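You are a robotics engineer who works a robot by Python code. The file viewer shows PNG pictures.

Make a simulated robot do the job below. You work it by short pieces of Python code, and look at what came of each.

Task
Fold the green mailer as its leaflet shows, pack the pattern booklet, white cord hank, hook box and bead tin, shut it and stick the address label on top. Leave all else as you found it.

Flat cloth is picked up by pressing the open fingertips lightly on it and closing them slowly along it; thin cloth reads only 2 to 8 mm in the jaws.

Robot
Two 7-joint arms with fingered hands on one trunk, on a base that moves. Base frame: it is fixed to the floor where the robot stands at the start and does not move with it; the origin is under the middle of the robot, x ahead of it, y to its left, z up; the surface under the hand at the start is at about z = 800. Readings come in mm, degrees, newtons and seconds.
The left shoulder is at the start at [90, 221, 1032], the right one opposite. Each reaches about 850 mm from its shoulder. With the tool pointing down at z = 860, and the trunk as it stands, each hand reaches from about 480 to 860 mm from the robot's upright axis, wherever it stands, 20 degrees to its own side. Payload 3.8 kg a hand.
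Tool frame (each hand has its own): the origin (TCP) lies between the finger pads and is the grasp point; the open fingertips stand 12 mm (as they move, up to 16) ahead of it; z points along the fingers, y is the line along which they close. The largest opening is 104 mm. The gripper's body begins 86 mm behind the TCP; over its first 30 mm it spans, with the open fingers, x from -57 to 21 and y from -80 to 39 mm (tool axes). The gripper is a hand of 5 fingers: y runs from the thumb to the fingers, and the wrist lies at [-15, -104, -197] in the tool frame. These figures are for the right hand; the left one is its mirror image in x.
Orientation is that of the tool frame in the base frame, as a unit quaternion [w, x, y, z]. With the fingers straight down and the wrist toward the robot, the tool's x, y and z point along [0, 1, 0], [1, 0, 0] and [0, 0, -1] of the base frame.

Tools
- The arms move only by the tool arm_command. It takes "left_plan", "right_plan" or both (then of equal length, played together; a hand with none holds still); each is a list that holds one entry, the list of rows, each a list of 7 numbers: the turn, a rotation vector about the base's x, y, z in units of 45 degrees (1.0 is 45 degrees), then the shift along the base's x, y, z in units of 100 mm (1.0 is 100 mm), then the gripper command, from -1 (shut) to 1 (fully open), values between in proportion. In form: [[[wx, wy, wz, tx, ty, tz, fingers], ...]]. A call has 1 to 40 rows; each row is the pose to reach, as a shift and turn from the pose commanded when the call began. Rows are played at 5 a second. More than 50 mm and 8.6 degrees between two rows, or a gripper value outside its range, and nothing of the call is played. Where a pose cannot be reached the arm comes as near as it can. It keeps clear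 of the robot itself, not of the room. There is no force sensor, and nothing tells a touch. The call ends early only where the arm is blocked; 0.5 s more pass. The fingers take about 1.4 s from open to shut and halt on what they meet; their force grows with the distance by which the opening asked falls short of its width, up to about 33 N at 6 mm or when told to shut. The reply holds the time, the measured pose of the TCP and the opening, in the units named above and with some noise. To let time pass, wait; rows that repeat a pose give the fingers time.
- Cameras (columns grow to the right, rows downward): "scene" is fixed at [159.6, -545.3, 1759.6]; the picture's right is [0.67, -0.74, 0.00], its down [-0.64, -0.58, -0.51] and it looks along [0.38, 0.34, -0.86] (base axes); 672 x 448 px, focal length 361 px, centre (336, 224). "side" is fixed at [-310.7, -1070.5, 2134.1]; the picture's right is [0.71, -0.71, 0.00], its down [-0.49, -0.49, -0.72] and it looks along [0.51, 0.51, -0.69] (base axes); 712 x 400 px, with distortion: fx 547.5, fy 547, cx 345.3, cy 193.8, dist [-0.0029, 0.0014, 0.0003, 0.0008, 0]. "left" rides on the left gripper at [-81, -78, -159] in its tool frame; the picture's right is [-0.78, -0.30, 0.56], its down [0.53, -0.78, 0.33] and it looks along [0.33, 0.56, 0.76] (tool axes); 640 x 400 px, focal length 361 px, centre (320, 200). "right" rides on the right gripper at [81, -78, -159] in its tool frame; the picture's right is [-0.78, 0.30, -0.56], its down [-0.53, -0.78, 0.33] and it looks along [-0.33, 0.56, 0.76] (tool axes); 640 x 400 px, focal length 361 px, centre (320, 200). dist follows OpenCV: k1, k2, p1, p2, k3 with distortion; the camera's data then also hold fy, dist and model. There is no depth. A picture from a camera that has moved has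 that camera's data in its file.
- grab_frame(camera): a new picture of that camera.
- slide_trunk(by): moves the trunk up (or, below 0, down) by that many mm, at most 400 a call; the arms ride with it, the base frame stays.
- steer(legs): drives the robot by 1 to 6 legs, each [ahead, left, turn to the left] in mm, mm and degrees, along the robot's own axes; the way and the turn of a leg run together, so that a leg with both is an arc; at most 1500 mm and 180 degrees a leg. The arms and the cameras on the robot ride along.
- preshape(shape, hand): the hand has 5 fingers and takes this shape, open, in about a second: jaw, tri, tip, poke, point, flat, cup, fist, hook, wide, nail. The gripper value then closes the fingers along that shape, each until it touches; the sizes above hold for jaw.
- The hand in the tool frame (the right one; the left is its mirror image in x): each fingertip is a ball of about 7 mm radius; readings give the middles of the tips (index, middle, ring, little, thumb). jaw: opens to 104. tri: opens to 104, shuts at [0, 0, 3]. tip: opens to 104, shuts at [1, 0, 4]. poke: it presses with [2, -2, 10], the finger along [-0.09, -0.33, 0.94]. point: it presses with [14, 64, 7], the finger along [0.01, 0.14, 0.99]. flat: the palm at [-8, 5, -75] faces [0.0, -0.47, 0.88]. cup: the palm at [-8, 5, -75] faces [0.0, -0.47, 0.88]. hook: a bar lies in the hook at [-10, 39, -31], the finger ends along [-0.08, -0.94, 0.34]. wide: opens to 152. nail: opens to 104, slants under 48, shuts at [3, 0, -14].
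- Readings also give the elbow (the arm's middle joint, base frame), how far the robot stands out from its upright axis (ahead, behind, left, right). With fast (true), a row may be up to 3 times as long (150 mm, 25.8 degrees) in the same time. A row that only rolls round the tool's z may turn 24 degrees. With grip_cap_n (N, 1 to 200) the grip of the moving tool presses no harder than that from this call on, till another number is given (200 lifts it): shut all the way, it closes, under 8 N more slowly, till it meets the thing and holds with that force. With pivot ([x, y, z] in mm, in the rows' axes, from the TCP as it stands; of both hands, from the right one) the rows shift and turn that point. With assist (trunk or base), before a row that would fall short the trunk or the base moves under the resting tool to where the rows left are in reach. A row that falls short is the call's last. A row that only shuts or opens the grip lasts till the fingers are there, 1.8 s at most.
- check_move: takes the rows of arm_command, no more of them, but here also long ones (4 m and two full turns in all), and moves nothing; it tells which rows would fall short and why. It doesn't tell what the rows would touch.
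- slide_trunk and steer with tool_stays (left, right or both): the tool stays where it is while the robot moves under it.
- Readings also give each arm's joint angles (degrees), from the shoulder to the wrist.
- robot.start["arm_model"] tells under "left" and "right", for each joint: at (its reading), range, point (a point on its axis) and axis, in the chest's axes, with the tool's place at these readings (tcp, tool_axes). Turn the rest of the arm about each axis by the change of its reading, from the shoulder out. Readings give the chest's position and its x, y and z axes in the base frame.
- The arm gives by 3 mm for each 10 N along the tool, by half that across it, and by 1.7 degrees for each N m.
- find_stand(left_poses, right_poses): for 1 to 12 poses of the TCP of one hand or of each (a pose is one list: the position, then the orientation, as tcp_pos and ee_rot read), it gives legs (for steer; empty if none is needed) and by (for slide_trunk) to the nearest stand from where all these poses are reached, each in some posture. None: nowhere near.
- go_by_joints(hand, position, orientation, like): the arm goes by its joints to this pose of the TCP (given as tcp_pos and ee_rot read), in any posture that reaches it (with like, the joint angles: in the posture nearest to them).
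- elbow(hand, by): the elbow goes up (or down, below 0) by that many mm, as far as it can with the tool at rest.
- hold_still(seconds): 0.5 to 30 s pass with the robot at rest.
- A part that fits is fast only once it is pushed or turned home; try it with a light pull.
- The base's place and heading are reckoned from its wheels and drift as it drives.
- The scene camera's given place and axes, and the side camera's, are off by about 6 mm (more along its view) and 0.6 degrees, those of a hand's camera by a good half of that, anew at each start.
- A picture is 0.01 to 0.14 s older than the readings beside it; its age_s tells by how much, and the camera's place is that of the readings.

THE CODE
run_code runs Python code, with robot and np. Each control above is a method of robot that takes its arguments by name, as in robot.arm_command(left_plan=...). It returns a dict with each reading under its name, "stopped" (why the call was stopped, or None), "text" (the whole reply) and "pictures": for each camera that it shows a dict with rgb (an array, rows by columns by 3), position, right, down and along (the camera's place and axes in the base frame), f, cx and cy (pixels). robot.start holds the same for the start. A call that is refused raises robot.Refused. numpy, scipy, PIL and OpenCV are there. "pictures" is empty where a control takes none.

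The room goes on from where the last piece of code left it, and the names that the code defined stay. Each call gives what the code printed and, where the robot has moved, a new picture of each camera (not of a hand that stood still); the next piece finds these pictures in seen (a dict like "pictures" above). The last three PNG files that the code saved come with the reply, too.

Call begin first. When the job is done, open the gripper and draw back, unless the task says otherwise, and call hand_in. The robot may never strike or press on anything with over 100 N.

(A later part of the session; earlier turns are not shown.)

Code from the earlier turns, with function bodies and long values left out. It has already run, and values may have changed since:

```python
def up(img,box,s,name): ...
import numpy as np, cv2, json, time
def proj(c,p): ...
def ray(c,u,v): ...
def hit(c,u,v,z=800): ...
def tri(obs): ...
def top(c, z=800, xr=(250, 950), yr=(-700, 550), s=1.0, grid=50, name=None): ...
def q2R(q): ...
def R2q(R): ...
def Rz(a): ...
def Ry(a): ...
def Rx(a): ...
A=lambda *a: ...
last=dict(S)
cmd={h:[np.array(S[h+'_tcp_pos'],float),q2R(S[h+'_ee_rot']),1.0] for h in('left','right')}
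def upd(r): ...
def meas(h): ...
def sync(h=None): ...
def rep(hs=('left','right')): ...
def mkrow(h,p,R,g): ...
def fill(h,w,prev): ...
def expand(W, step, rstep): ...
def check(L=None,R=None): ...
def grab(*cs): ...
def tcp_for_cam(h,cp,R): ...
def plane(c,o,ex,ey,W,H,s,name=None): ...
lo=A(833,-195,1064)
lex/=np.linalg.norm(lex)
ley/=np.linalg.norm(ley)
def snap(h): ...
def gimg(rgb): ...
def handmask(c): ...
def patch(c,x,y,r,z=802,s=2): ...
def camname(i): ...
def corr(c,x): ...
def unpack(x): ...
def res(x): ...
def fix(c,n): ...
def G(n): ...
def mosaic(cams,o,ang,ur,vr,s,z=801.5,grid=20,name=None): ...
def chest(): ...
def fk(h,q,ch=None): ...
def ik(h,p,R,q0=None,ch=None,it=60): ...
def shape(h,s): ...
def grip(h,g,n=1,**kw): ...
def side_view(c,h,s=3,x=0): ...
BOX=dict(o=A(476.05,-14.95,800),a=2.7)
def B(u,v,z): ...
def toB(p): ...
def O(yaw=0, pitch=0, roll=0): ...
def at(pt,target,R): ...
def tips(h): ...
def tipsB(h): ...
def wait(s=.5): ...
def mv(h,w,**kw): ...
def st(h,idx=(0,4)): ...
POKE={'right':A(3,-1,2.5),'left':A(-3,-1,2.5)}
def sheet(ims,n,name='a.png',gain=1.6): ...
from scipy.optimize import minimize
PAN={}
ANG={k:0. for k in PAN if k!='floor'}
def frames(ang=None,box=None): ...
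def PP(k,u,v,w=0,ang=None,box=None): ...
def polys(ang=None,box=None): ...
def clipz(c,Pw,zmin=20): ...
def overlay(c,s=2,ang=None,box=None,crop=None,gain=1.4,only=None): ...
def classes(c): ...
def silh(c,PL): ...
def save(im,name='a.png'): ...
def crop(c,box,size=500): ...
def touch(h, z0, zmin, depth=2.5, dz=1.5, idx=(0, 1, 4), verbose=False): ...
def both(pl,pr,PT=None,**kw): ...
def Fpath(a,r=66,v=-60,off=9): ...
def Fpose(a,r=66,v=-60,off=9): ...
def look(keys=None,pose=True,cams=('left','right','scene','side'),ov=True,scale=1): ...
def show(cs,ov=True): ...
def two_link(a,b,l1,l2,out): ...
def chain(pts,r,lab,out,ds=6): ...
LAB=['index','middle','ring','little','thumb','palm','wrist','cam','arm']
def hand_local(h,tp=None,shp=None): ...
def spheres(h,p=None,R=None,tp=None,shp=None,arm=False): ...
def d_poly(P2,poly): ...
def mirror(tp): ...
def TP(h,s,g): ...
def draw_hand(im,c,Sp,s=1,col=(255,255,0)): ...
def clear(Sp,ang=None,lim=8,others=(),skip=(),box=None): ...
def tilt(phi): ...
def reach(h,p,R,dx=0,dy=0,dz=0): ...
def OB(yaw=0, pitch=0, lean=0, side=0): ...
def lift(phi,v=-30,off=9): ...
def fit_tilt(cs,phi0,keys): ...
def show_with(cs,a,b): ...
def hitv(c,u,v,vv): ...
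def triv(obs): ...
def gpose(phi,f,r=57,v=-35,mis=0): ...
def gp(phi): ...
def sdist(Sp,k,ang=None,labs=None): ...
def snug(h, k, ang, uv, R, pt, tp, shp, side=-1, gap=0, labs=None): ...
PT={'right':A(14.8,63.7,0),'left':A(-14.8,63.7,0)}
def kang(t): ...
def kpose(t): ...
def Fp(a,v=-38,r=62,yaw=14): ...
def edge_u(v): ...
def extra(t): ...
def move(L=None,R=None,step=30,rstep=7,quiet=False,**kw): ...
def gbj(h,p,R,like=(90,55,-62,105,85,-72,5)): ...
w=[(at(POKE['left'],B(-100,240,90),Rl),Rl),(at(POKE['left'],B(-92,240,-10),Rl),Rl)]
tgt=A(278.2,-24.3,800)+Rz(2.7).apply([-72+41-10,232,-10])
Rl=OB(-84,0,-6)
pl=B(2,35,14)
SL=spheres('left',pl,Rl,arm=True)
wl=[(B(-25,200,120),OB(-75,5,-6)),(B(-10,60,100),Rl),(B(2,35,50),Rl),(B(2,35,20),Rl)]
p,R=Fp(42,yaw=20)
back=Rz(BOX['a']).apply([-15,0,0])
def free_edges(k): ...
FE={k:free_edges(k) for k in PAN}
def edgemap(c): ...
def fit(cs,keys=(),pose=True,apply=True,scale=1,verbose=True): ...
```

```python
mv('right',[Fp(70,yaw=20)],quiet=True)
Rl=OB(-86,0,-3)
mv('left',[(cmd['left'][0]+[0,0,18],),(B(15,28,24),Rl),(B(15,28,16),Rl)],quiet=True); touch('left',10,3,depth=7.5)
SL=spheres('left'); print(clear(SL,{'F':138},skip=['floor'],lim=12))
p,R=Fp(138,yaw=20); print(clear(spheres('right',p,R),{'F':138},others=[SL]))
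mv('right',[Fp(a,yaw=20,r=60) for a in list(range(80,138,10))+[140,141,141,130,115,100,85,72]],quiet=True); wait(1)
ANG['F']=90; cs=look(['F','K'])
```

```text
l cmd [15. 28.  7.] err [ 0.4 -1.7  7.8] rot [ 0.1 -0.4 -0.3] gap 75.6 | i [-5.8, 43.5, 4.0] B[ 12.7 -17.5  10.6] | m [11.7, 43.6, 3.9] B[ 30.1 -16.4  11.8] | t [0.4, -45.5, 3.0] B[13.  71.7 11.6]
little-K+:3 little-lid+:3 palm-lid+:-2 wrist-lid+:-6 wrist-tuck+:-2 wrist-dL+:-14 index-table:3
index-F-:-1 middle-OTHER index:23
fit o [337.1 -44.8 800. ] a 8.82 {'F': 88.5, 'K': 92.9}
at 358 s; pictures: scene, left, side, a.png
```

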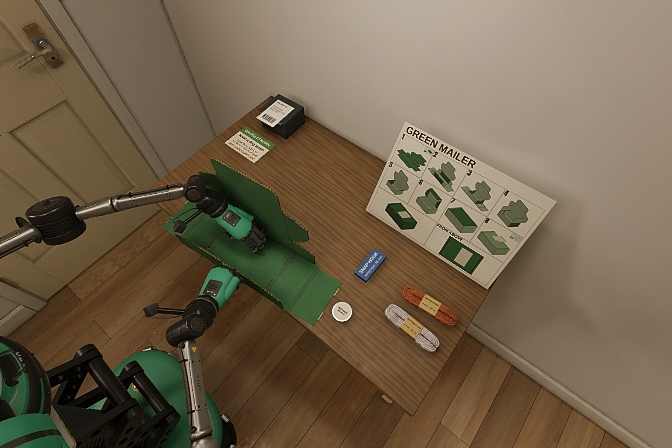

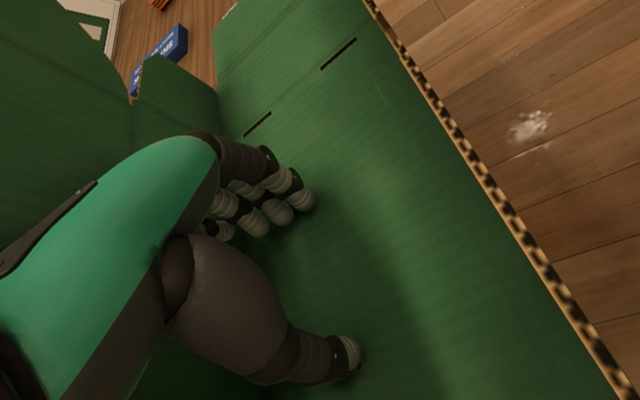

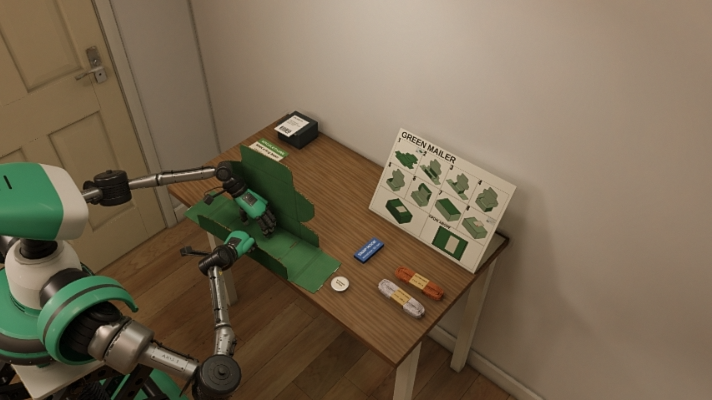

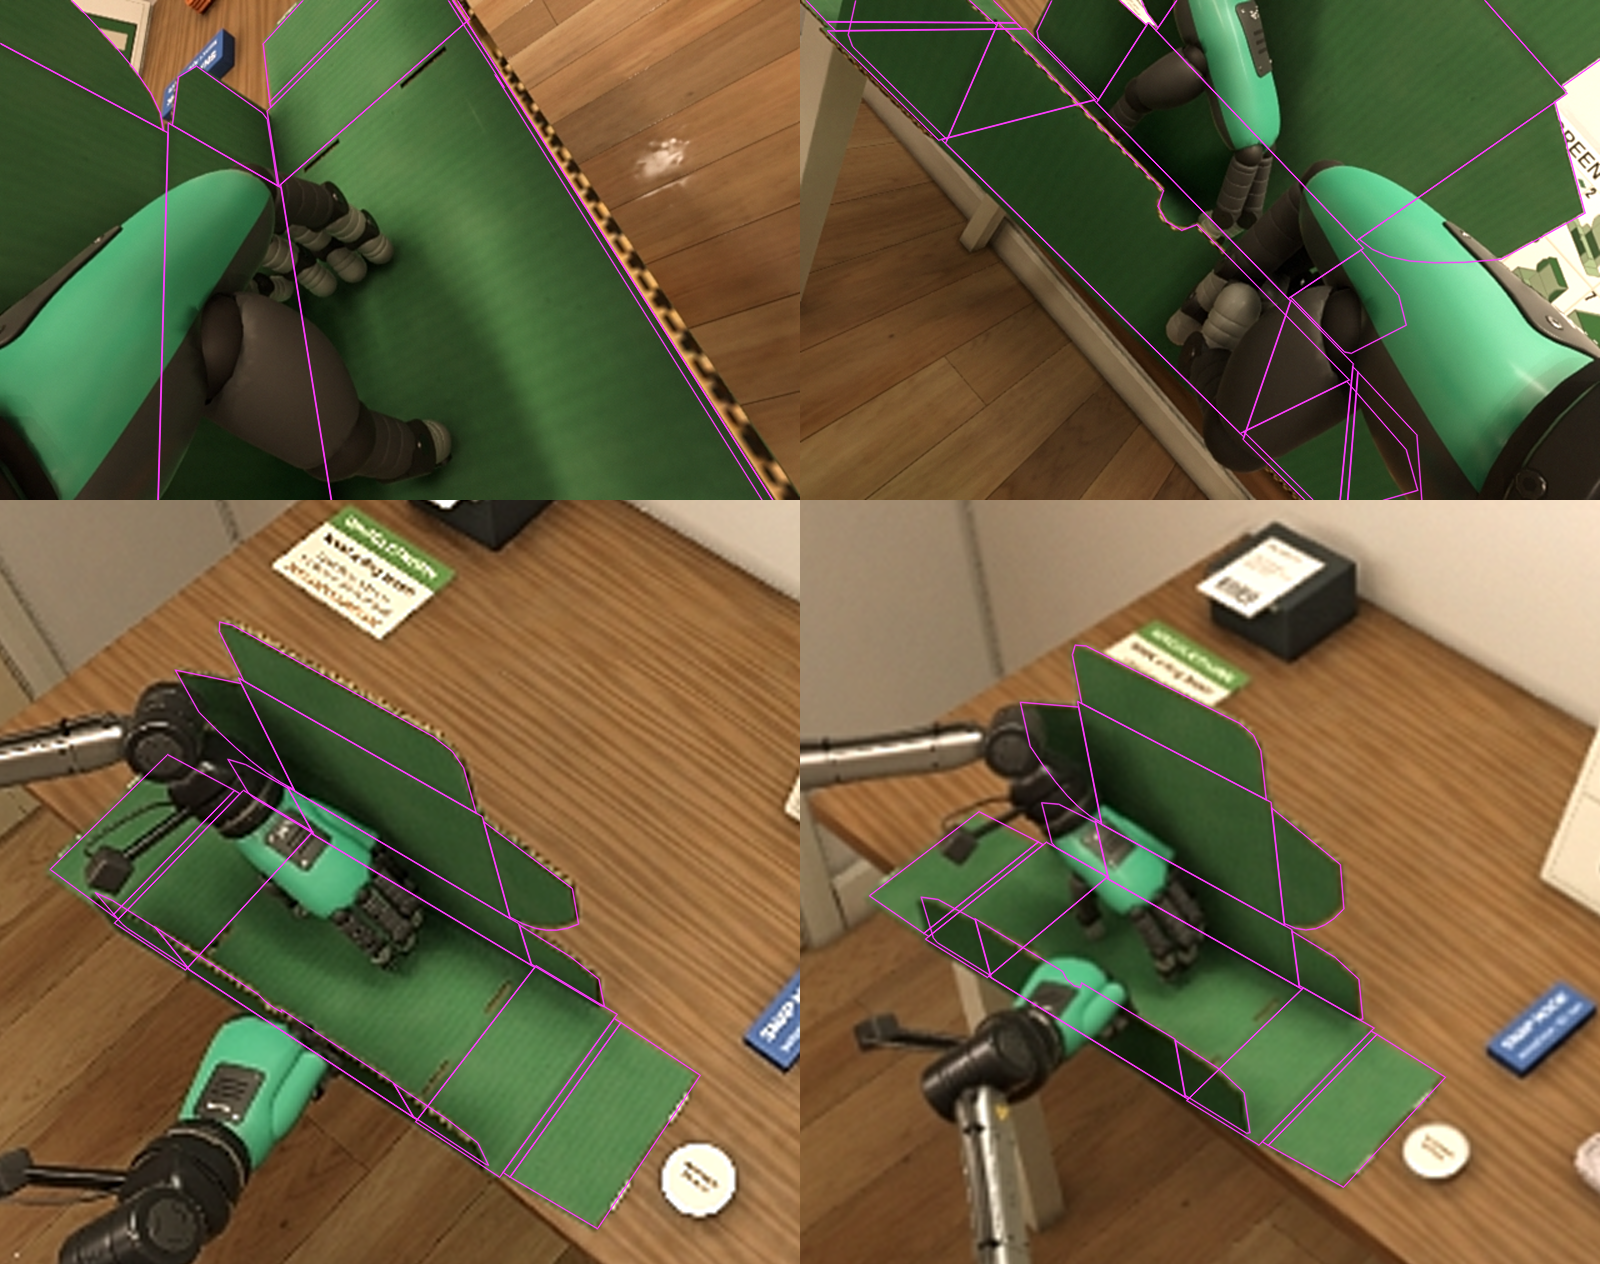

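```python
mv('left',(cmd['left'][0]+[0,0,2],),quiet=True)
p,R=cmd['right'][:2]
mv('right',[(p+[-10,0,60],R),(B(-120,-200,150),OB(50,15)),(B(-40,-320,170),OB(70,20))],quiet=True)
shape('right','jaw'); grip('right',1,1); shape('right','point'); grip('right',1,2); tpR=last['right_fingertips']; print(tpR); PT['right']=np.array(tpR[0]); rep(['right'])
def ear_pose(h,w,e,s=58,z=45,yaw=None,pitch=None,gap=0):
    sg=1 if h=='left' else -1; t=-1 if w=='F' else 1; k='e'+w+('L' if h=='left' else 'R')
    if w=='K': y_=np.interp(e,[0,45,90,135],[100,90,75,60]); p_=np.interp(e,[0,90,135],[40,38,25])
    else: y_=np.interp(e,[0,45,90,135],[60,70,85,100]); p_=np.interp(e,[0,90,135],[35,30,15])
    R=OB(-sg*(yaw or y_),pitch or p_)
    return snug(h,k,{k:e},(t*(76.5+z),sg*(115.5+s)),R,PT[h],last[h+'_fingertips'],'point',labs=[0],gap=gap),R
SL=spheres('left')
for e in (0,20,45,70,90,110,130):
    p,R=ear_pose('right','K',e); print(e,reach('right',p,R),clear(spheres('right',p,R,arm=True),{'eKR':e},others=[SL]))
for e in (0,20,45,70,90,110,130):
    p,R=ear_pose('right','F',e); print(e,reach('right',p,R),clear(spheres('right',p,R,arm=True),{'eKR':88,'eFR':e},others=[SL]))
```

```text
!! None right hand out of reach, approached as far as the arm can: row 14 (row 14: the arm is stretched; short by 13.0 mm and 2.0 degrees)
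right p [ 337.2 -357.2  967.8] err [-9.5 10.  -2.2] rerr [-0.3  0.1 -1.5] gap 0.2 poke J [97, 36, -53, 15, 112, -102, -91] elb [23, -372, 1105]
Traceback (most recent call last):
  File "code64", line 4, in <module>
    mv('right',[(p+[-10,0,60],R),(B(-120,-200,150),OB(50,15)),(B(-40,-320,170),OB(70,20))],quiet=True)
    ~~^^^^^^^^^^^^^^^^^^^^^^^^^^^^^^^^^^^^^^^^^^^^^^^^^^^^^^^^^^^^^^^^^^^^^^^^^^^^^^^^^^^^^^^^^^^^^^^^
  File "code15", line 13, in mv
    def mv(h,w,**kw): return move(**{('L' if h=='left' else 'R'):w},**kw)
                             ~~~~^^^^^^^^^^^^^^^^^^^^^^^^^^^^^^^^^^^^^^^^
  File "code59", line 23, in move
    raise RuntimeError('move ended early')
RuntimeError: move ended early
at 362 s; pictures: scene, right, side
```

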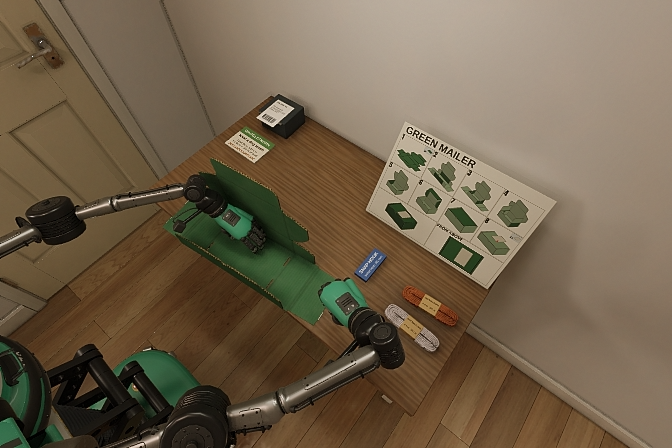

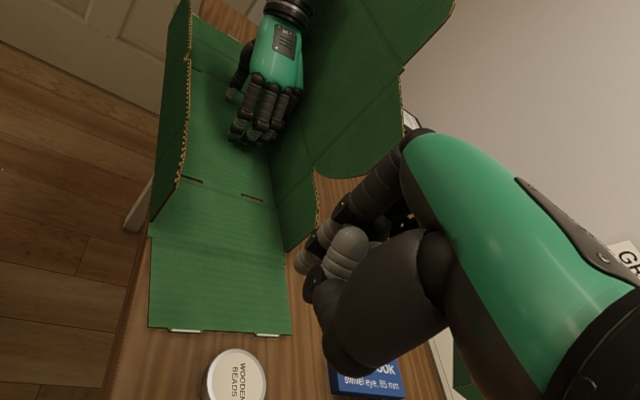

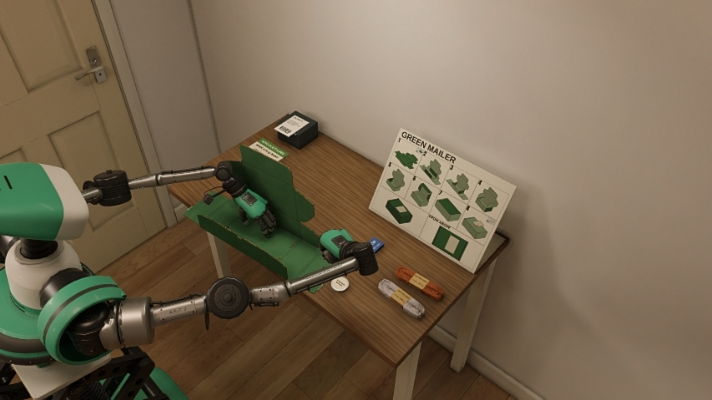

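```python
mv('left',(cmd['left'][0]+[-8,0,25],),quiet=True)
r=upd(robot.steer(legs=[[200,0,0]],tool_stays='both')); print(extra(r['text']),r['stopped'],last['robot x, y, heading']); rep(); sync()
shape('right','jaw'); grip('right',1,1); shape('right','point'); grip('right',1,2); tpR=last['right_fingertips']; print(tpR); PT['right']=np.array(tpR[0])
cs=look(['F','K'])
def ear_pose(h,w,e,s=58,z=45,yaw=None,pitch=None,gap=0):
    sg=1 if h=='left' else -1; t=-1 if w=='F' else 1; k='e'+w+('L' if h=='left' else 'R')
    if w=='K': y_=np.interp(e,[0,45,90,135],[98,88,75,60]); p_=np.interp(e,[0,90,135],[40,38,25])
    else: y_=np.interp(e,[0,45,90,135],[70,75,85,100]); p_=np.interp(e,[0,90,135],[35,30,15])
    R=OB(-sg*(yaw or y_),pitch or p_)
    return snug(h,k,{k:e},(t*(76.5+z),sg*(115.5+s)),R,PT[h],last[h+'_fingertips'],'point',labs=[0],gap=gap),R
SL=spheres('left')
for e in (0,20,45,70,90,110,130):
    p,R=ear_pose('right','K',e); print(e,reach('right',p,R),clear(spheres('right',p,R,arm=True),{'eKR':e},others=[SL]))
for e in (0,20,45,70,90,110,130):
    p,R=ear_pose('right','F',e); print(e,reach('right',p,R),clear(spheres('right',p,R,arm=True),{'eKR':88,'eFR':e},others=[SL]))
```

```text
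[] None [-92.8, 1.4, -0.5]
left p [333.  -17.  833.8] err [-5.  -1.9 -0.2] rerr [ 0.  -0.2 -0.5] gap 70.9 jaw J [72, 41, -72, 116, 72, -60, -9] elb [186, 388, 996]
right p [ 333.8 -359.7  968.4] err [-3.4 -2.5  0.6] rerr [-0.1 -0.1 -0.2] gap 0.2 poke J [52, 94, -41, 96, 149, -76, -81] elb [-21, -515, 1120]
[[14.1, 62.2, 0.6], [-9.6, -6.9, -56.9], [-25.4, -9.3, -62.1], [-36.8, -10.2, -66.2], [18.2, 30.6, -27.5]]
fit o [333.2 -44.  800. ] a 8.92 {'F': 89.8, 'K': 92.2}
0 NO113[87, 10, -71, 2, 135, -115, -129] index-eKR-:-0
20 ok[74, 29, -56, 18, 131, -111, -114] index-eKR-:-0
45 ok[56, 44, -43, 53, 134, -96, -101] index-eKR-:-0
70 ok[42, 53, -37, 73, 137, -82, -96] index-eKR-:-0
90 ok[33, 58, -33, 85, 139, -70, -94] index-eKR-:-0
110 ok[35, 69, -41, 98, 141, -53, -89] index-eKR-:-0
130 ok[43, 75, -52, 109, 135, -39, -78] index-eKR-:-0
0 NO15[93, 91, -115, 103, 164, -60, -117] index-eFR-:-0
20 ok[45, 86, -64, 98, 164, -62, -112] index-eFR-:-0
45 ok[15, 69, -17, 95, 139, -71, -94] index-eFR-:-0
70 ok[38, 68, -41, 90, 141, -72, -95] index-eFR-:-0
90 ok[43, 63, -43, 88, 136, -76, -93] index-eFR-:-0
110 ok[52, 60, -50, 90, 129, -79, -88] index-eFR-:-0
130 ok[60, 58, -56, 92, 123, -81, -85] index-eFR-:-0 middle-eKR+:-1 ring-eKR+:-8 little-eKR-:-0
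at 372 s; pictures: scene, right, left, side, a.png
```

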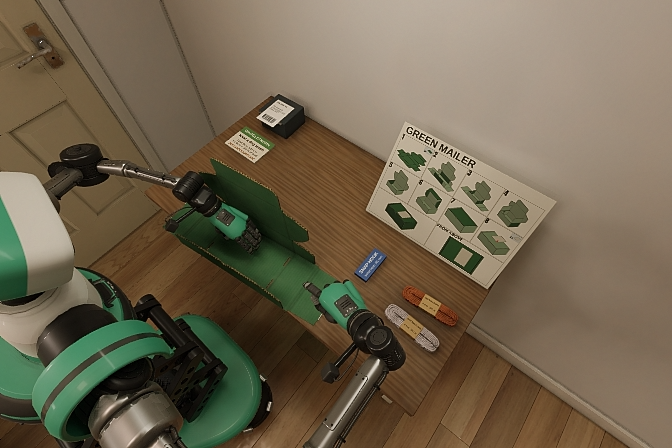

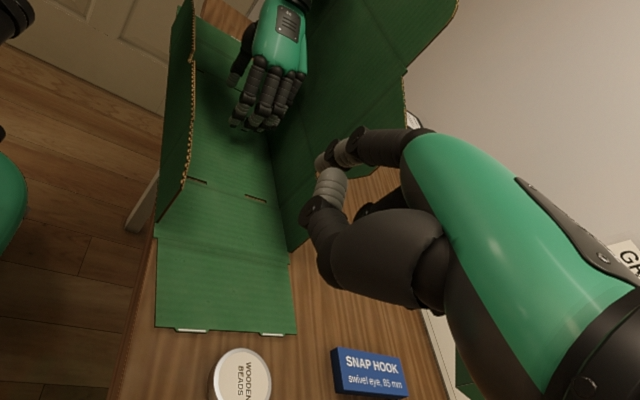

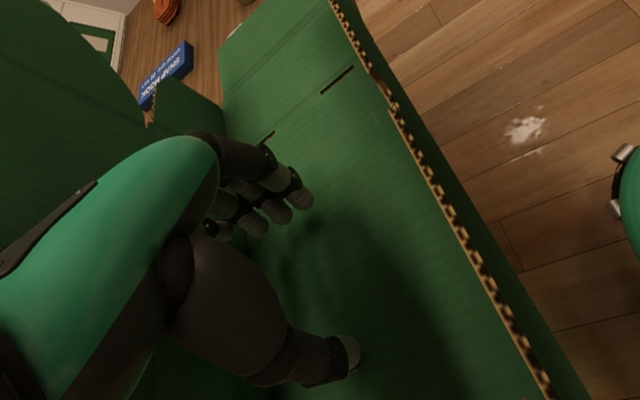

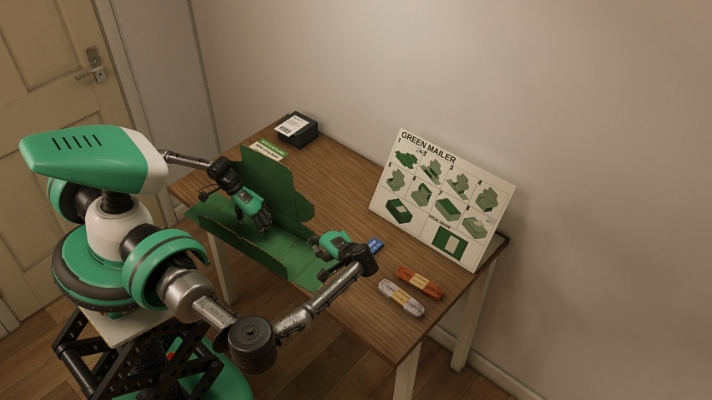

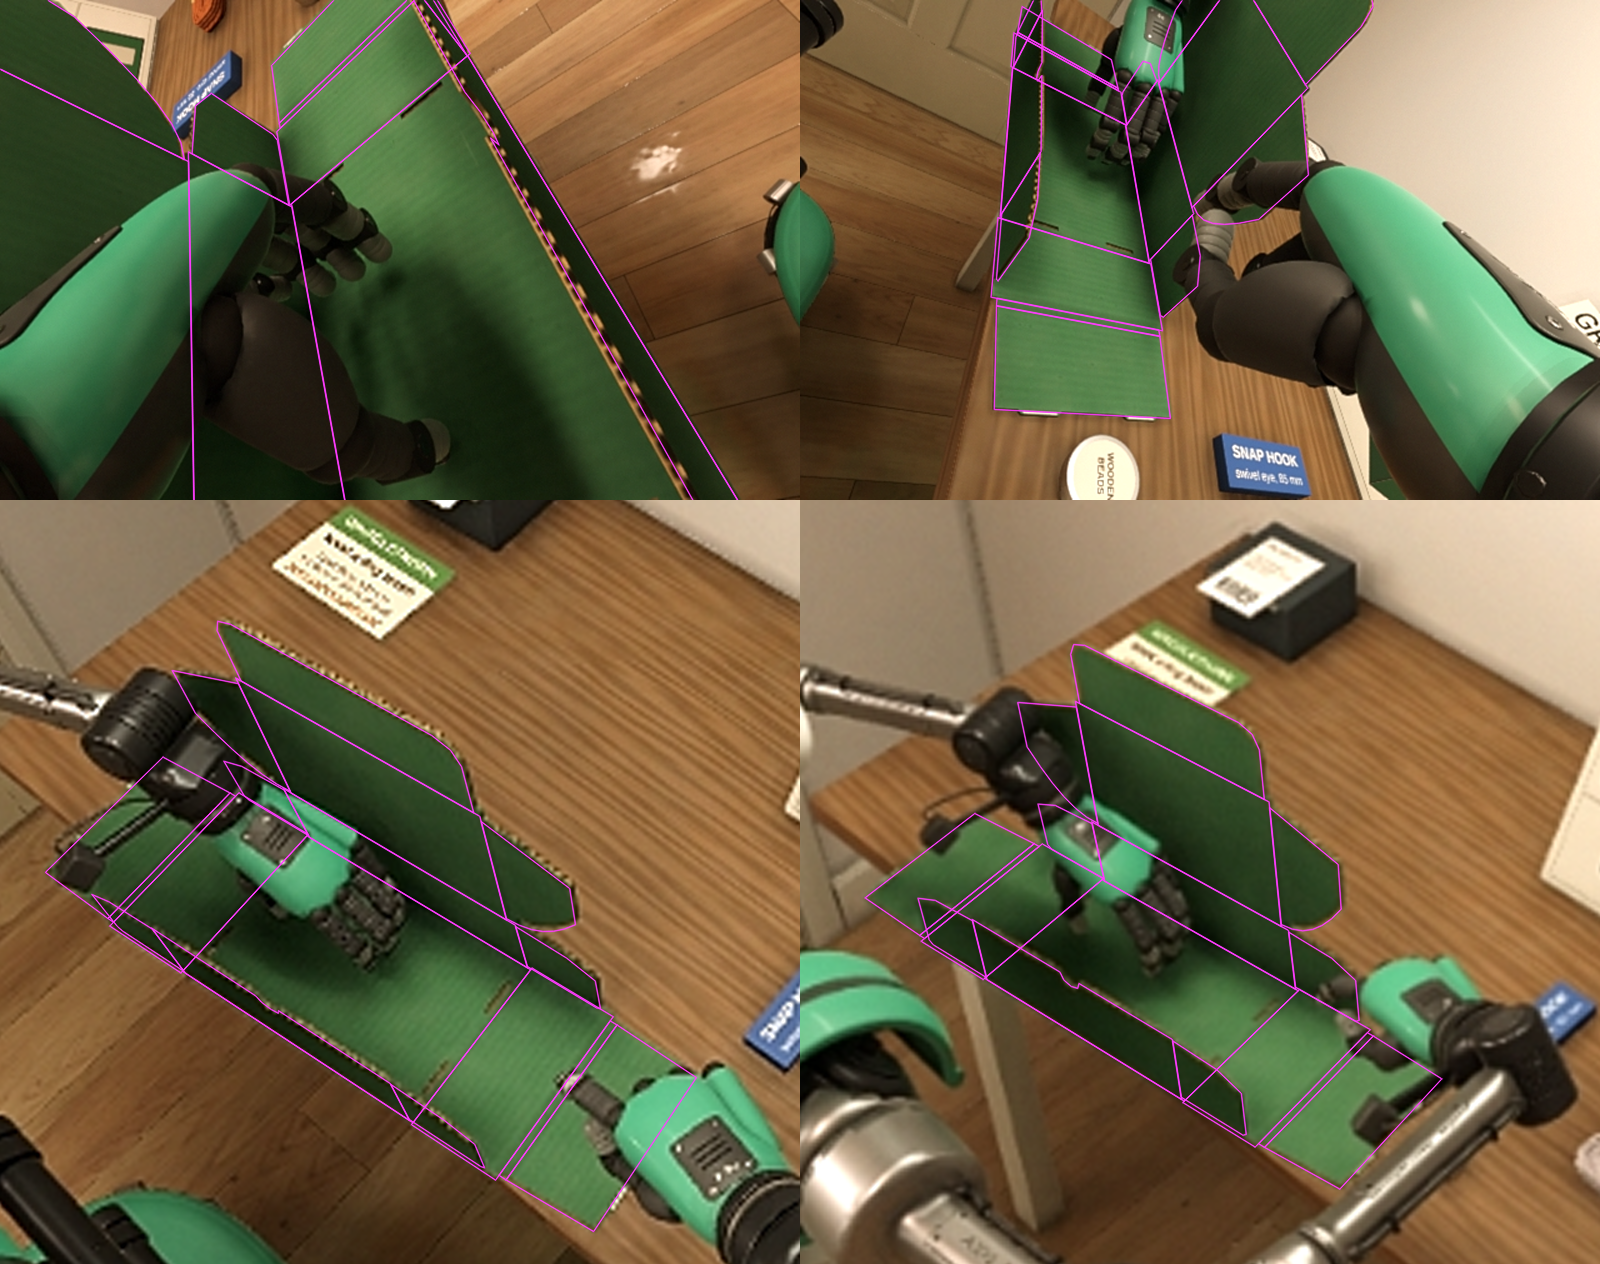

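```python
OBS={'tin':(A(386,-366,800),0,A(29,29,25)),'hook':(A(548,-336,800),2.7,A(52,24,25)),'white':(A(476,-527,800),1,A(26,82,35)),'orange':(A(556,-530,800),7,A(27,82,35)),
     'booklet':(A(628,277,800),2.7,A(54,76,6)),'printer':(A(785,262,800),2.7,A(70,62,80))}
def obsd(Sp,lim=12):
    out=[]
    for k,(c,a,h) in OBS.items():
        L=Rz(-a).apply(Sp[:,:3]-c); d=np.linalg.norm(np.maximum(0,np.c_[abs(L[:,0])-h[0],abs(L[:,1])-h[1],L[:,2]-h[2]]),axis=1)-Sp[:,3]
        if d.min()<lim: out.append(f"{LAB[int(Sp[d.argmin(),4])]}-{k}:{d.min():.0f}")
    L=Sp[:,:3]-lo; a=np.clip(L@lex,0,423); b=np.clip(L@ley,0,304); d=np.linalg.norm(L-a[:,None]*lex-b[:,None]*ley,axis=1)-Sp[:,3]
    if d.min()<lim+15: out.append(f"{LAB[int(Sp[d.argmin(),4])]}-leaflet:{d.min():.0f}")
    d=885-0.047*Sp[:,1]-Sp[:,0]-Sp[:,3]
    if d.min()<30: out.append(f"{LAB[int(Sp[d.argmin(),4])]}-wall:{d.min():.0f}")
    return ' '.join(out)
def rpt(h,p,R,ang=None,tag='',other=True,skip=(),lim=8,tp=None,shp=None):
    Sp=spheres(h,p,R,tp,shp,arm=True); o='left' if h=='right' else 'right'
    print(tag,reach(h,p,R),clear(Sp,ang,others=[spheres(o)] if other else [],skip=skip,lim=lim),obsd(Sp))
def ear_pose(h,w,e,s=58,z=48,gap=0):
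    sg=1 if h=='left' else -1; t=-1 if w=='F' else 1; k='e'+w+('L' if h=='left' else 'R')
    if w=='K': y_=np.interp(e,[0,45,90,135],[77,75,68,58]); p_=np.interp(e,[0,90,135],[34,34,25])
    else: y_=np.interp(e,[0,45,90,135],[78,78,80,90]); p_=np.interp(e,[0,90,135],[30,25,8])
    R=OB(-sg*y_+(BOX['a']-8.9)*-1*0,p_)
    return snug(h,k,{k:e},(t*(76.5+z),sg*(115.5+s)),R,PT[h],last[h+'_fingertips'],'point',labs=[0],gap=gap),R
Rl=OB(-84,0,-6)
mv('left',[(B(0,30,30),Rl),(B(0,30,16),Rl)],quiet=True); touch('left',10,3,depth=6)
for e in (0,20,45,70,90,110,130):
    rpt('right',*ear_pose('right','K',e),{'eKR':e},e)
p,R=ear_pose('right','K',0,gap=8); app=[(p+Rz(BOX['a']).apply([0,-50,50]),R),(p+Rz(BOX['a']).apply([0,-35,0]),R),(p,R)]
for w in app: rpt('right',*w)
check(R=app+[ear_pose('right','K',e) for e in (0,45,90,130)])
```

```text
l cmd [ 0.  30.   8.5] err [0.8 0.1 7.4] rot [ 0.2  0.1 -0.1] gap 76.5 | i [-5.9, 43.2, 3.9] B[ -0.1 -13.4  11.7] | m [11.2, 44.1, 4.4] B[ 16.9 -12.5  13. ] | t [-0.3, -44.1, 4.7] B[-3.5 74.  10.9]
0 ok[55, 47, -42, 58, 131, -85, -95] index-eKR-:-1 
20 ok[50, 52, -40, 66, 133, -81, -94] index-eKR-:-0 
45 ok[43, 58, -39, 76, 137, -76, -93] index-eKR-:-0 
70 ok[34, 64, -36, 88, 140, -65, -92] index-eKR-:-0 
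90 ok[27, 66, -31, 96, 139, -58, -90] index-eKR-:-0 
110 ok[36, 74, -46, 105, 143, -45, -87] index-eKR-:-0 
130 ok[44, 77, -54, 111, 135, -35, -76] index-eKR-:-0 
 ok[65, 47, -43, 47, 131, -94, -94]  
 ok[62, 44, -44, 44, 130, -92, -99]  
 ok[57, 45, -42, 55, 130, -86, -95] index-eKR-:7 
every row is in reach
right fingertips at the last pose, as now bent (base frame): [[369.0, -124.0, 848.0], [358.0, -214.0, 869.0], [370.0, -224.0, 872.0], [381.0, -230.0, 877.0], [350.0, -159.0, 859.0]]
at 375 s; pictures: scene, left, side
```

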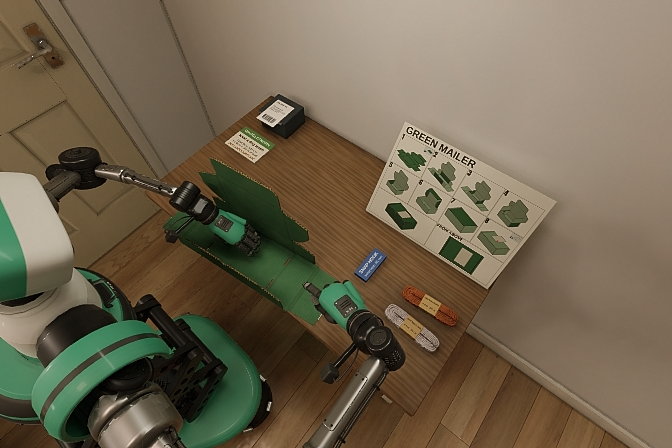

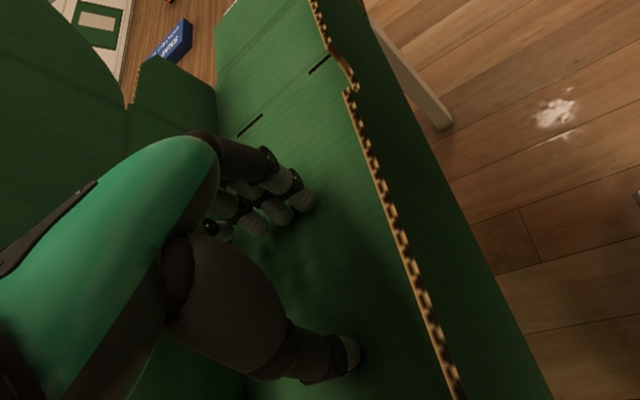

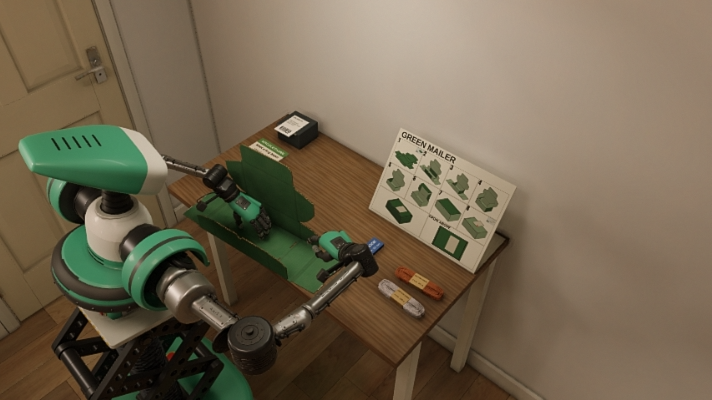

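```python
cs=look(['F','K'])
p,R=ear_pose('right','K',0,s=53,gap=8); app=[(p+Rz(BOX['a']).apply([0,-55,60]),R),(p+Rz(BOX['a']).apply([0,-40,0]),R),(p,R)]
mv('right',app,quiet=True)
mv('right',[ear_pose('right','K',e,s=53) for e in range(0,91,10)],quiet=True); st('right',(0,))
ANG['eKR']=88; cs={n:G(n) for n in ('left','right','scene','side')}; show(cs)
```

```text
fit o [333.5 -43.5 800. ] a 8.88 {'F': 89.9, 'K': 92.1}
r cmd [  15.4 -176.9   12.8] err [-2.6  2.   1.2] rot [ 0.3  0.1 -0. ] gap 0.1 | i [16.7, 61.8, -0.1] B[  16.6 -121.4   49. ]
at 381 s; pictures: scene, right, left, side, a.png
```

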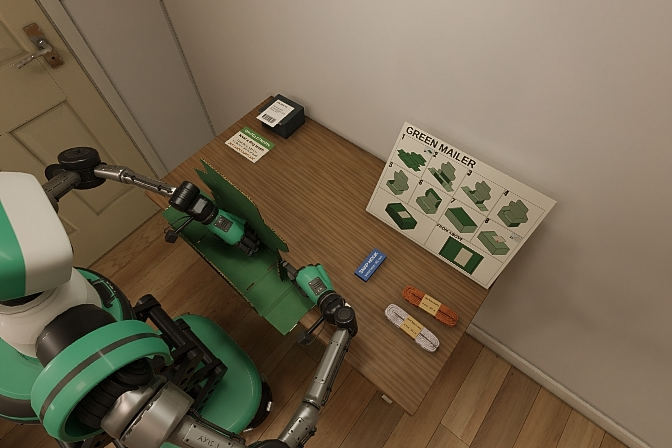

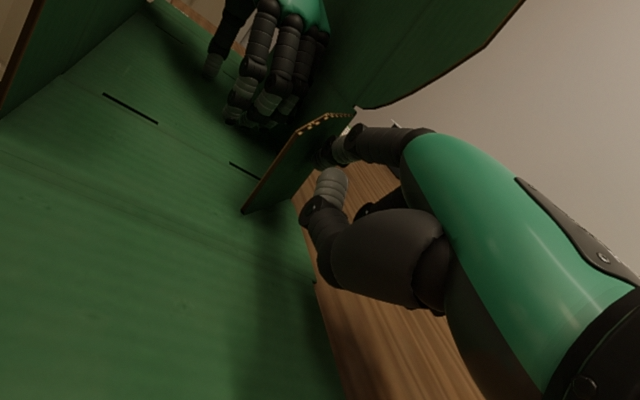

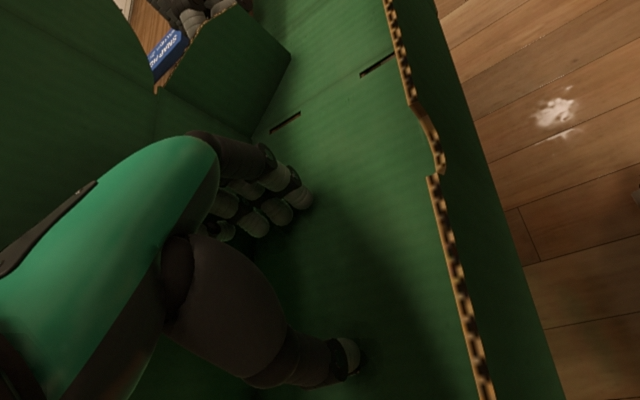

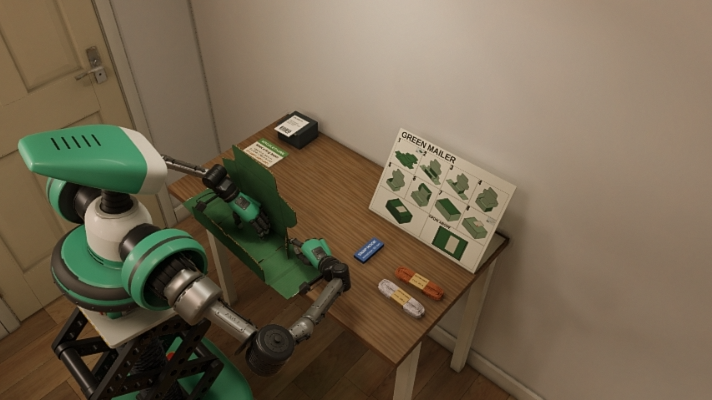

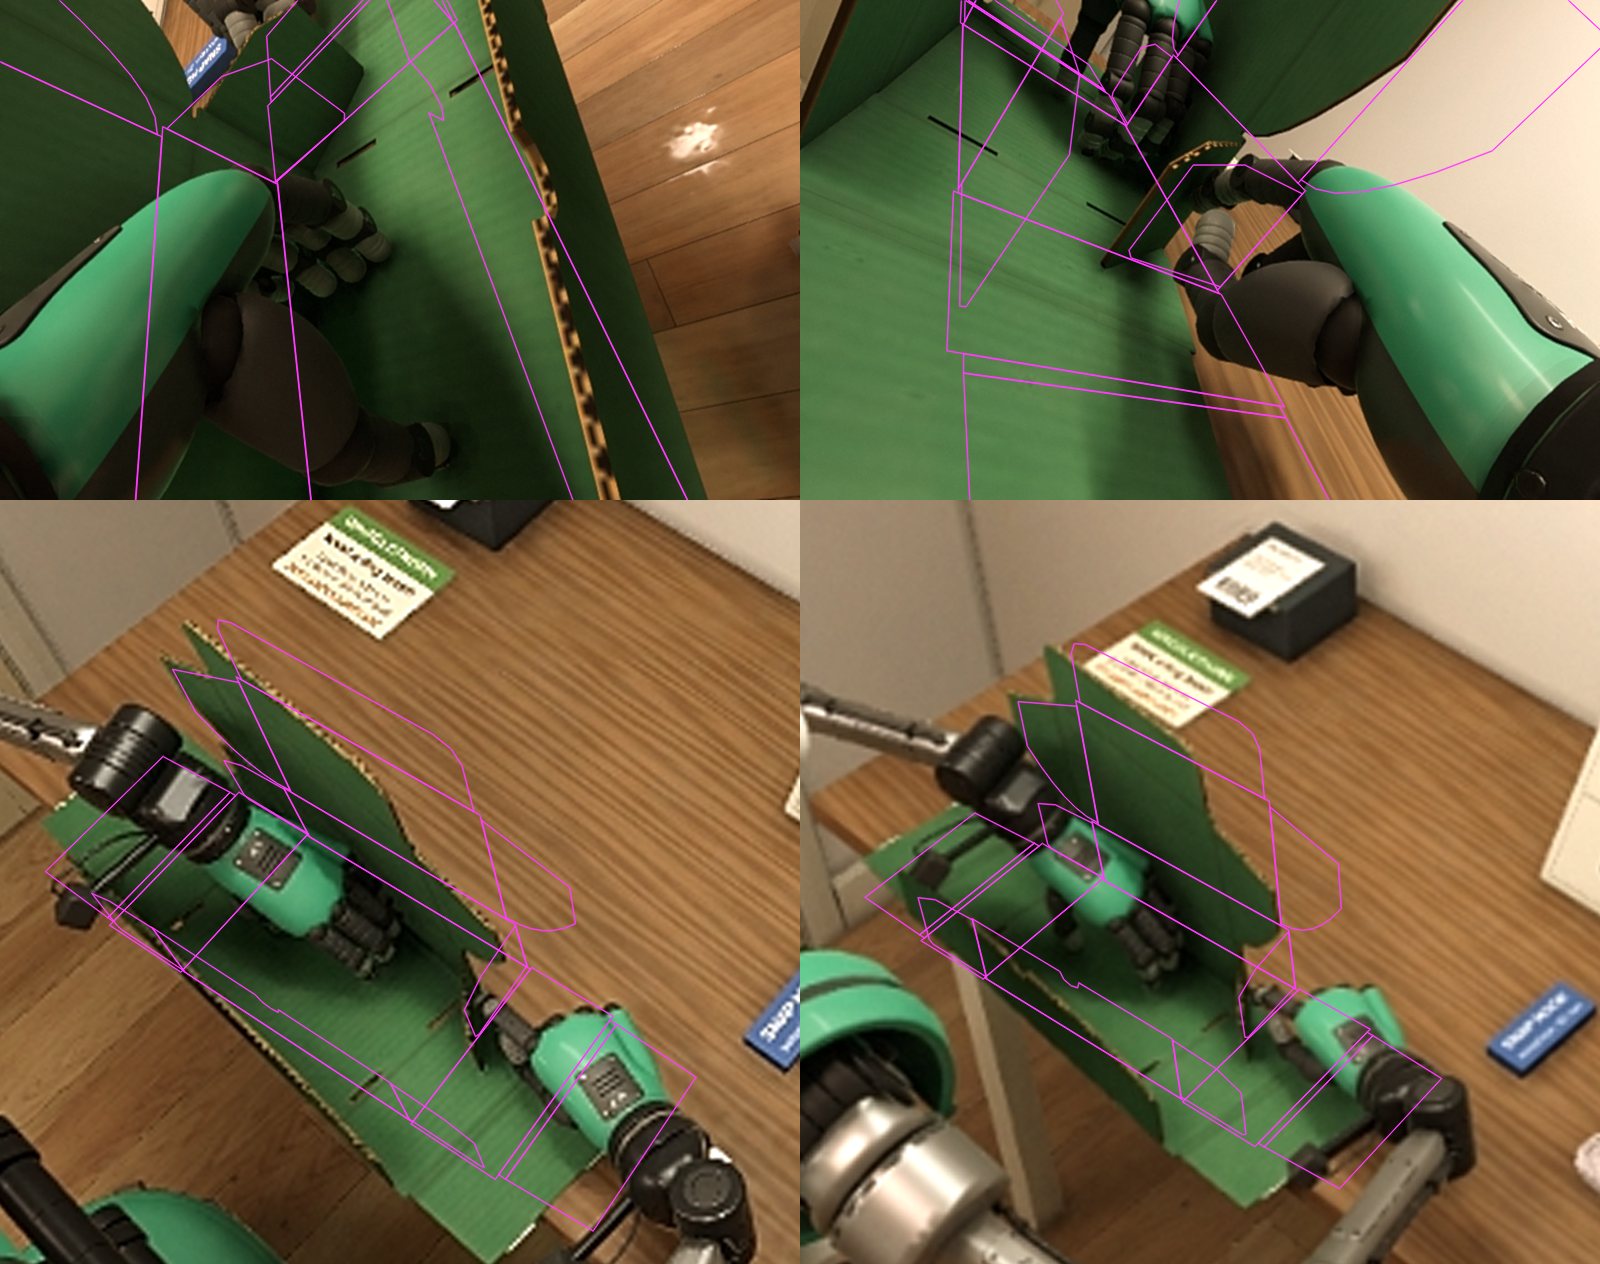

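```python
p,R=cmd['right'][:2]
mv('right',[(p+Rz(BOX['a']).apply([18,-22,0]),R),(p+Rz(BOX['a']).apply([30,-80,15]),R)],quiet=True)
BOX.update(o=A(305,-45,800),a=-5); ANG['eKR']=30
cs=look(['K','eKR','F'],scale=1.5); st('left'); print([round(edge_u(v)) for v in(-280,-118,0,118,280)])
```

```text
fit o [312.  -14.7 800. ] a -0.65 {'K': 92.7, 'eKR': 18.0, 'F': 89.6}
l cmd [16.6  0.5  8.5] err [-0.   2.1  6.8] rot [ 0.3 -0.  -0.1] gap 72.0 | i [-6.6, 44.4, 4.1] B[ 22.6 -41.8  10.8] | t [0.3, -44.5, 2.3] B[ 5.3 45.6 12.8]
[-18, -27, -34, -41, -51]
at 382 s; pictures: scene, right, side, a.png
```

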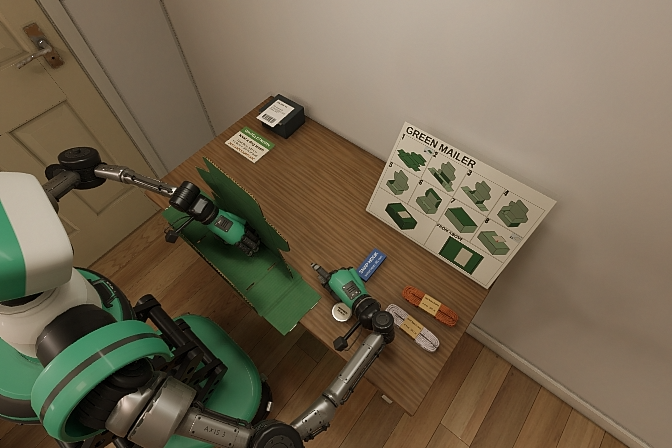

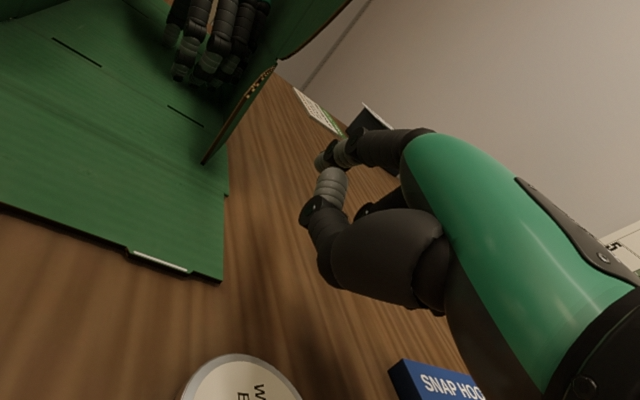

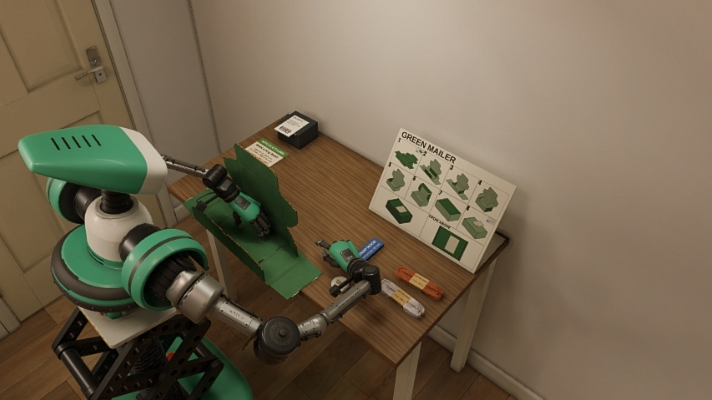

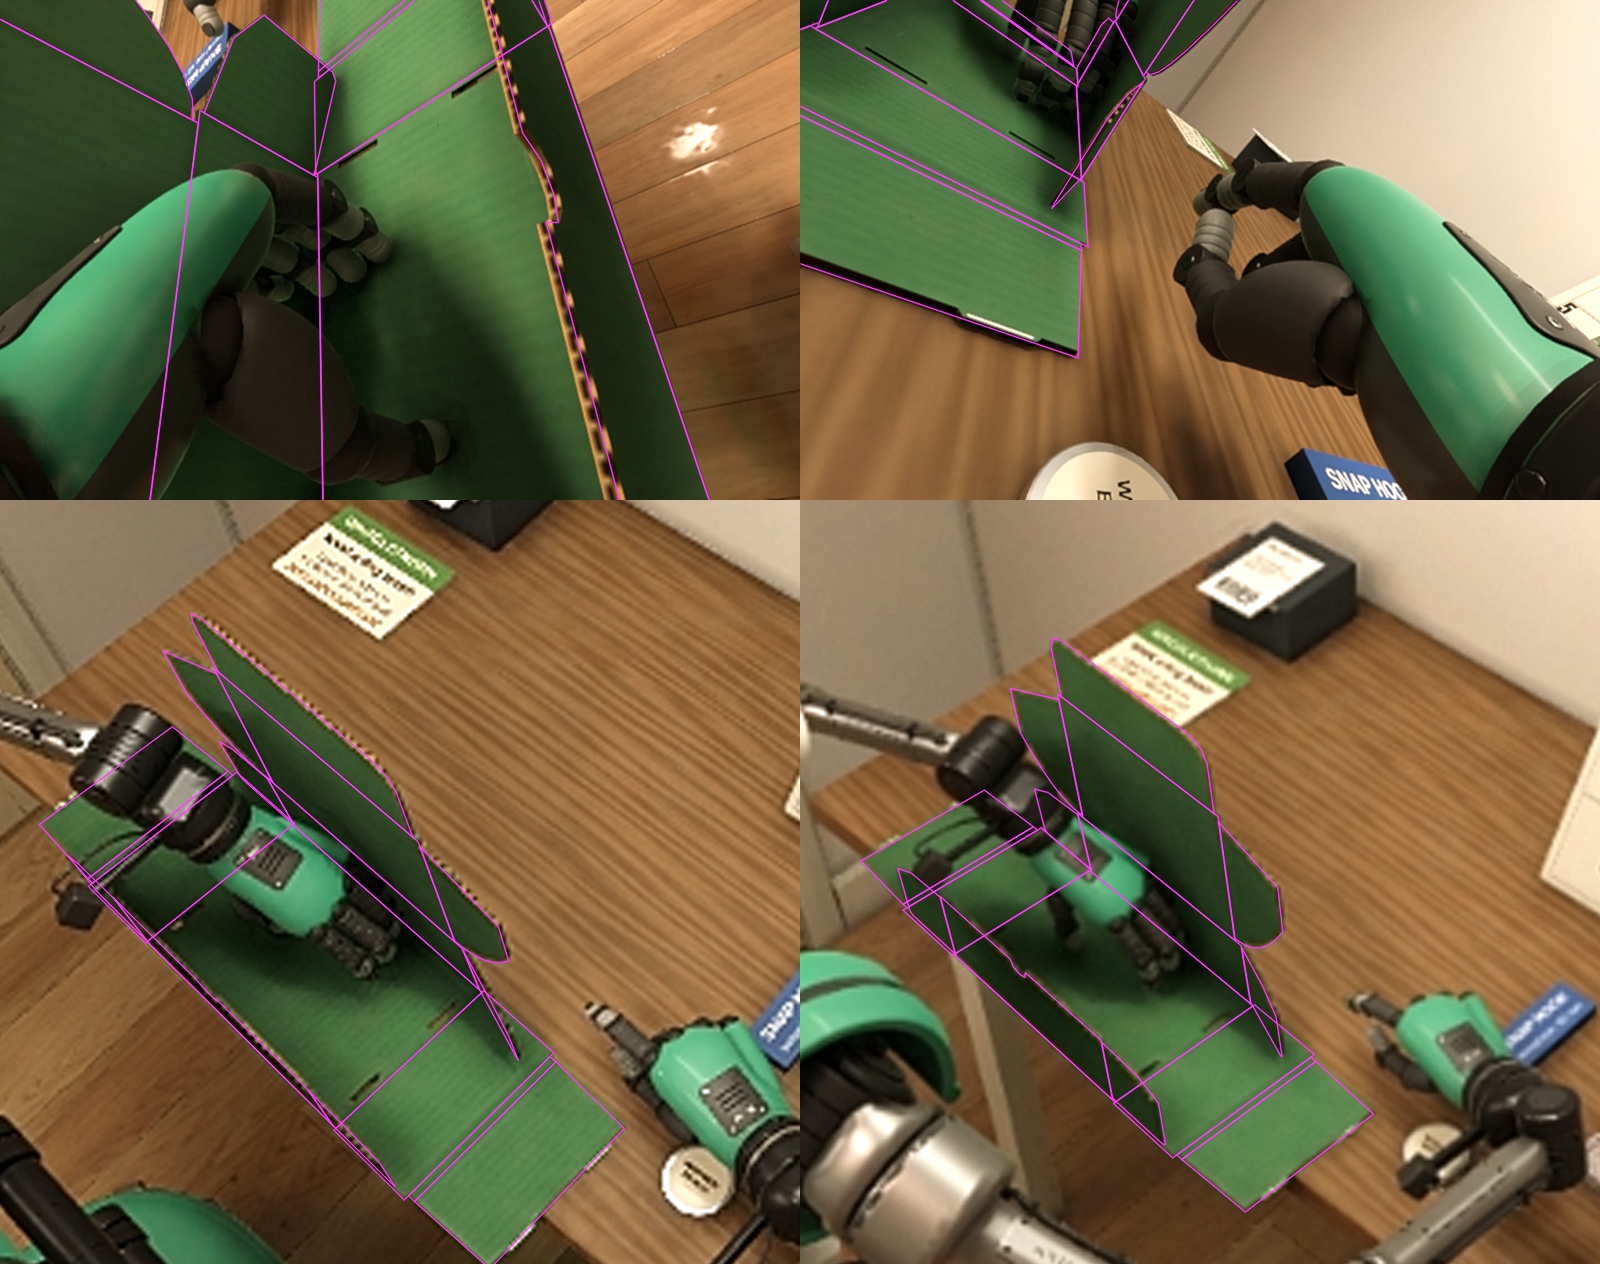

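```python
def ear_pose(h,w,e,s=56,gap=0,z=None):
    sg=1 if h=='left' else -1; t=-1 if w=='F' else 1; k='e'+w+('L' if h=='left' else 'R')
    if z is None: z=np.interp(e,[0,15,60,135],[13,14,24,28])
    if w=='K': y_=np.interp(e,[0,20,45,90,135],[90,86,78,68,58]); p_=np.interp(e,[0,90,135],[20,24,24])
    else: y_=np.interp(e,[0,45,90,135],[84,82,80,85]); p_=np.interp(e,[0,90,135],[20,22,20])
    R=OB(-sg*y_,p_)
    return snug(h,k,{k:e},(t*(76.5+z),sg*(115.5+s)),R,PT[h],last[h+'_fingertips'],'point',labs=[0],gap=gap),R
for e in (18,45,70,90,110,130):
    rpt('right',*ear_pose('right','K',e),{'eKR':e},e)
p,R=ear_pose('right','K',18,gap=6); app=[(p+Rz(BOX['a']).apply([12,-35,25]),R),(p+Rz(BOX['a']).apply([6,-15,0]),R),(p,R)]
for w in app: rpt('right',*w)
mv('right',app,quiet=True)
mv('right',[ear_pose('right','K',e) for e in range(20,66,9)],quiet=True); st('right',(0,))
mv('right',[ear_pose('right','K',e) for e in (50,35,20)],quiet=True)
ANG['eKR']=35; cs=look(['K','eKR'])
```

```text
18 ok[49, 64, -50, 86, 130, -68, -87] index-eKR-:-1 index-oR+:6 index-table:8 
45 ok[43, 76, -53, 101, 137, -52, -86] index-eKR-:-1 
70 ok[44, 82, -59, 111, 142, -40, -87] index-eKR-:-0 
90 ok[47, 85, -65, 117, 143, -30, -86] index-eKR-:-0 
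110 ok[50, 85, -69, 122, 138, -21, -78] index-eKR-:-1 
130 ok[51, 84, -71, 126, 121, -14, -60] index-eKR-:-1 index-OTHER middle:28 
 ok[53, 64, -49, 79, 130, -75, -88]  
 ok[51, 63, -50, 81, 129, -71, -89] index-oR+:6 index-table:8 
 ok[50, 63, -50, 85, 129, -69, -87] index-eKR-:5 index-oR+:6 index-table:8 
r cmd [  25.3 -205.6   -0.7] err [-2.5  0.9  1.9] rot [ 0.   0.2 -0.1] gap 95.9 | i [12.8, 62.2, -0.1] B[  26.9 -146.2   25.5]
fit o [311.4 -14.6 800. ] a -0.76 {'K': 91.8, 'eKR': 37.0}
at 387 s; pictures: scene, right, side, a.png
```

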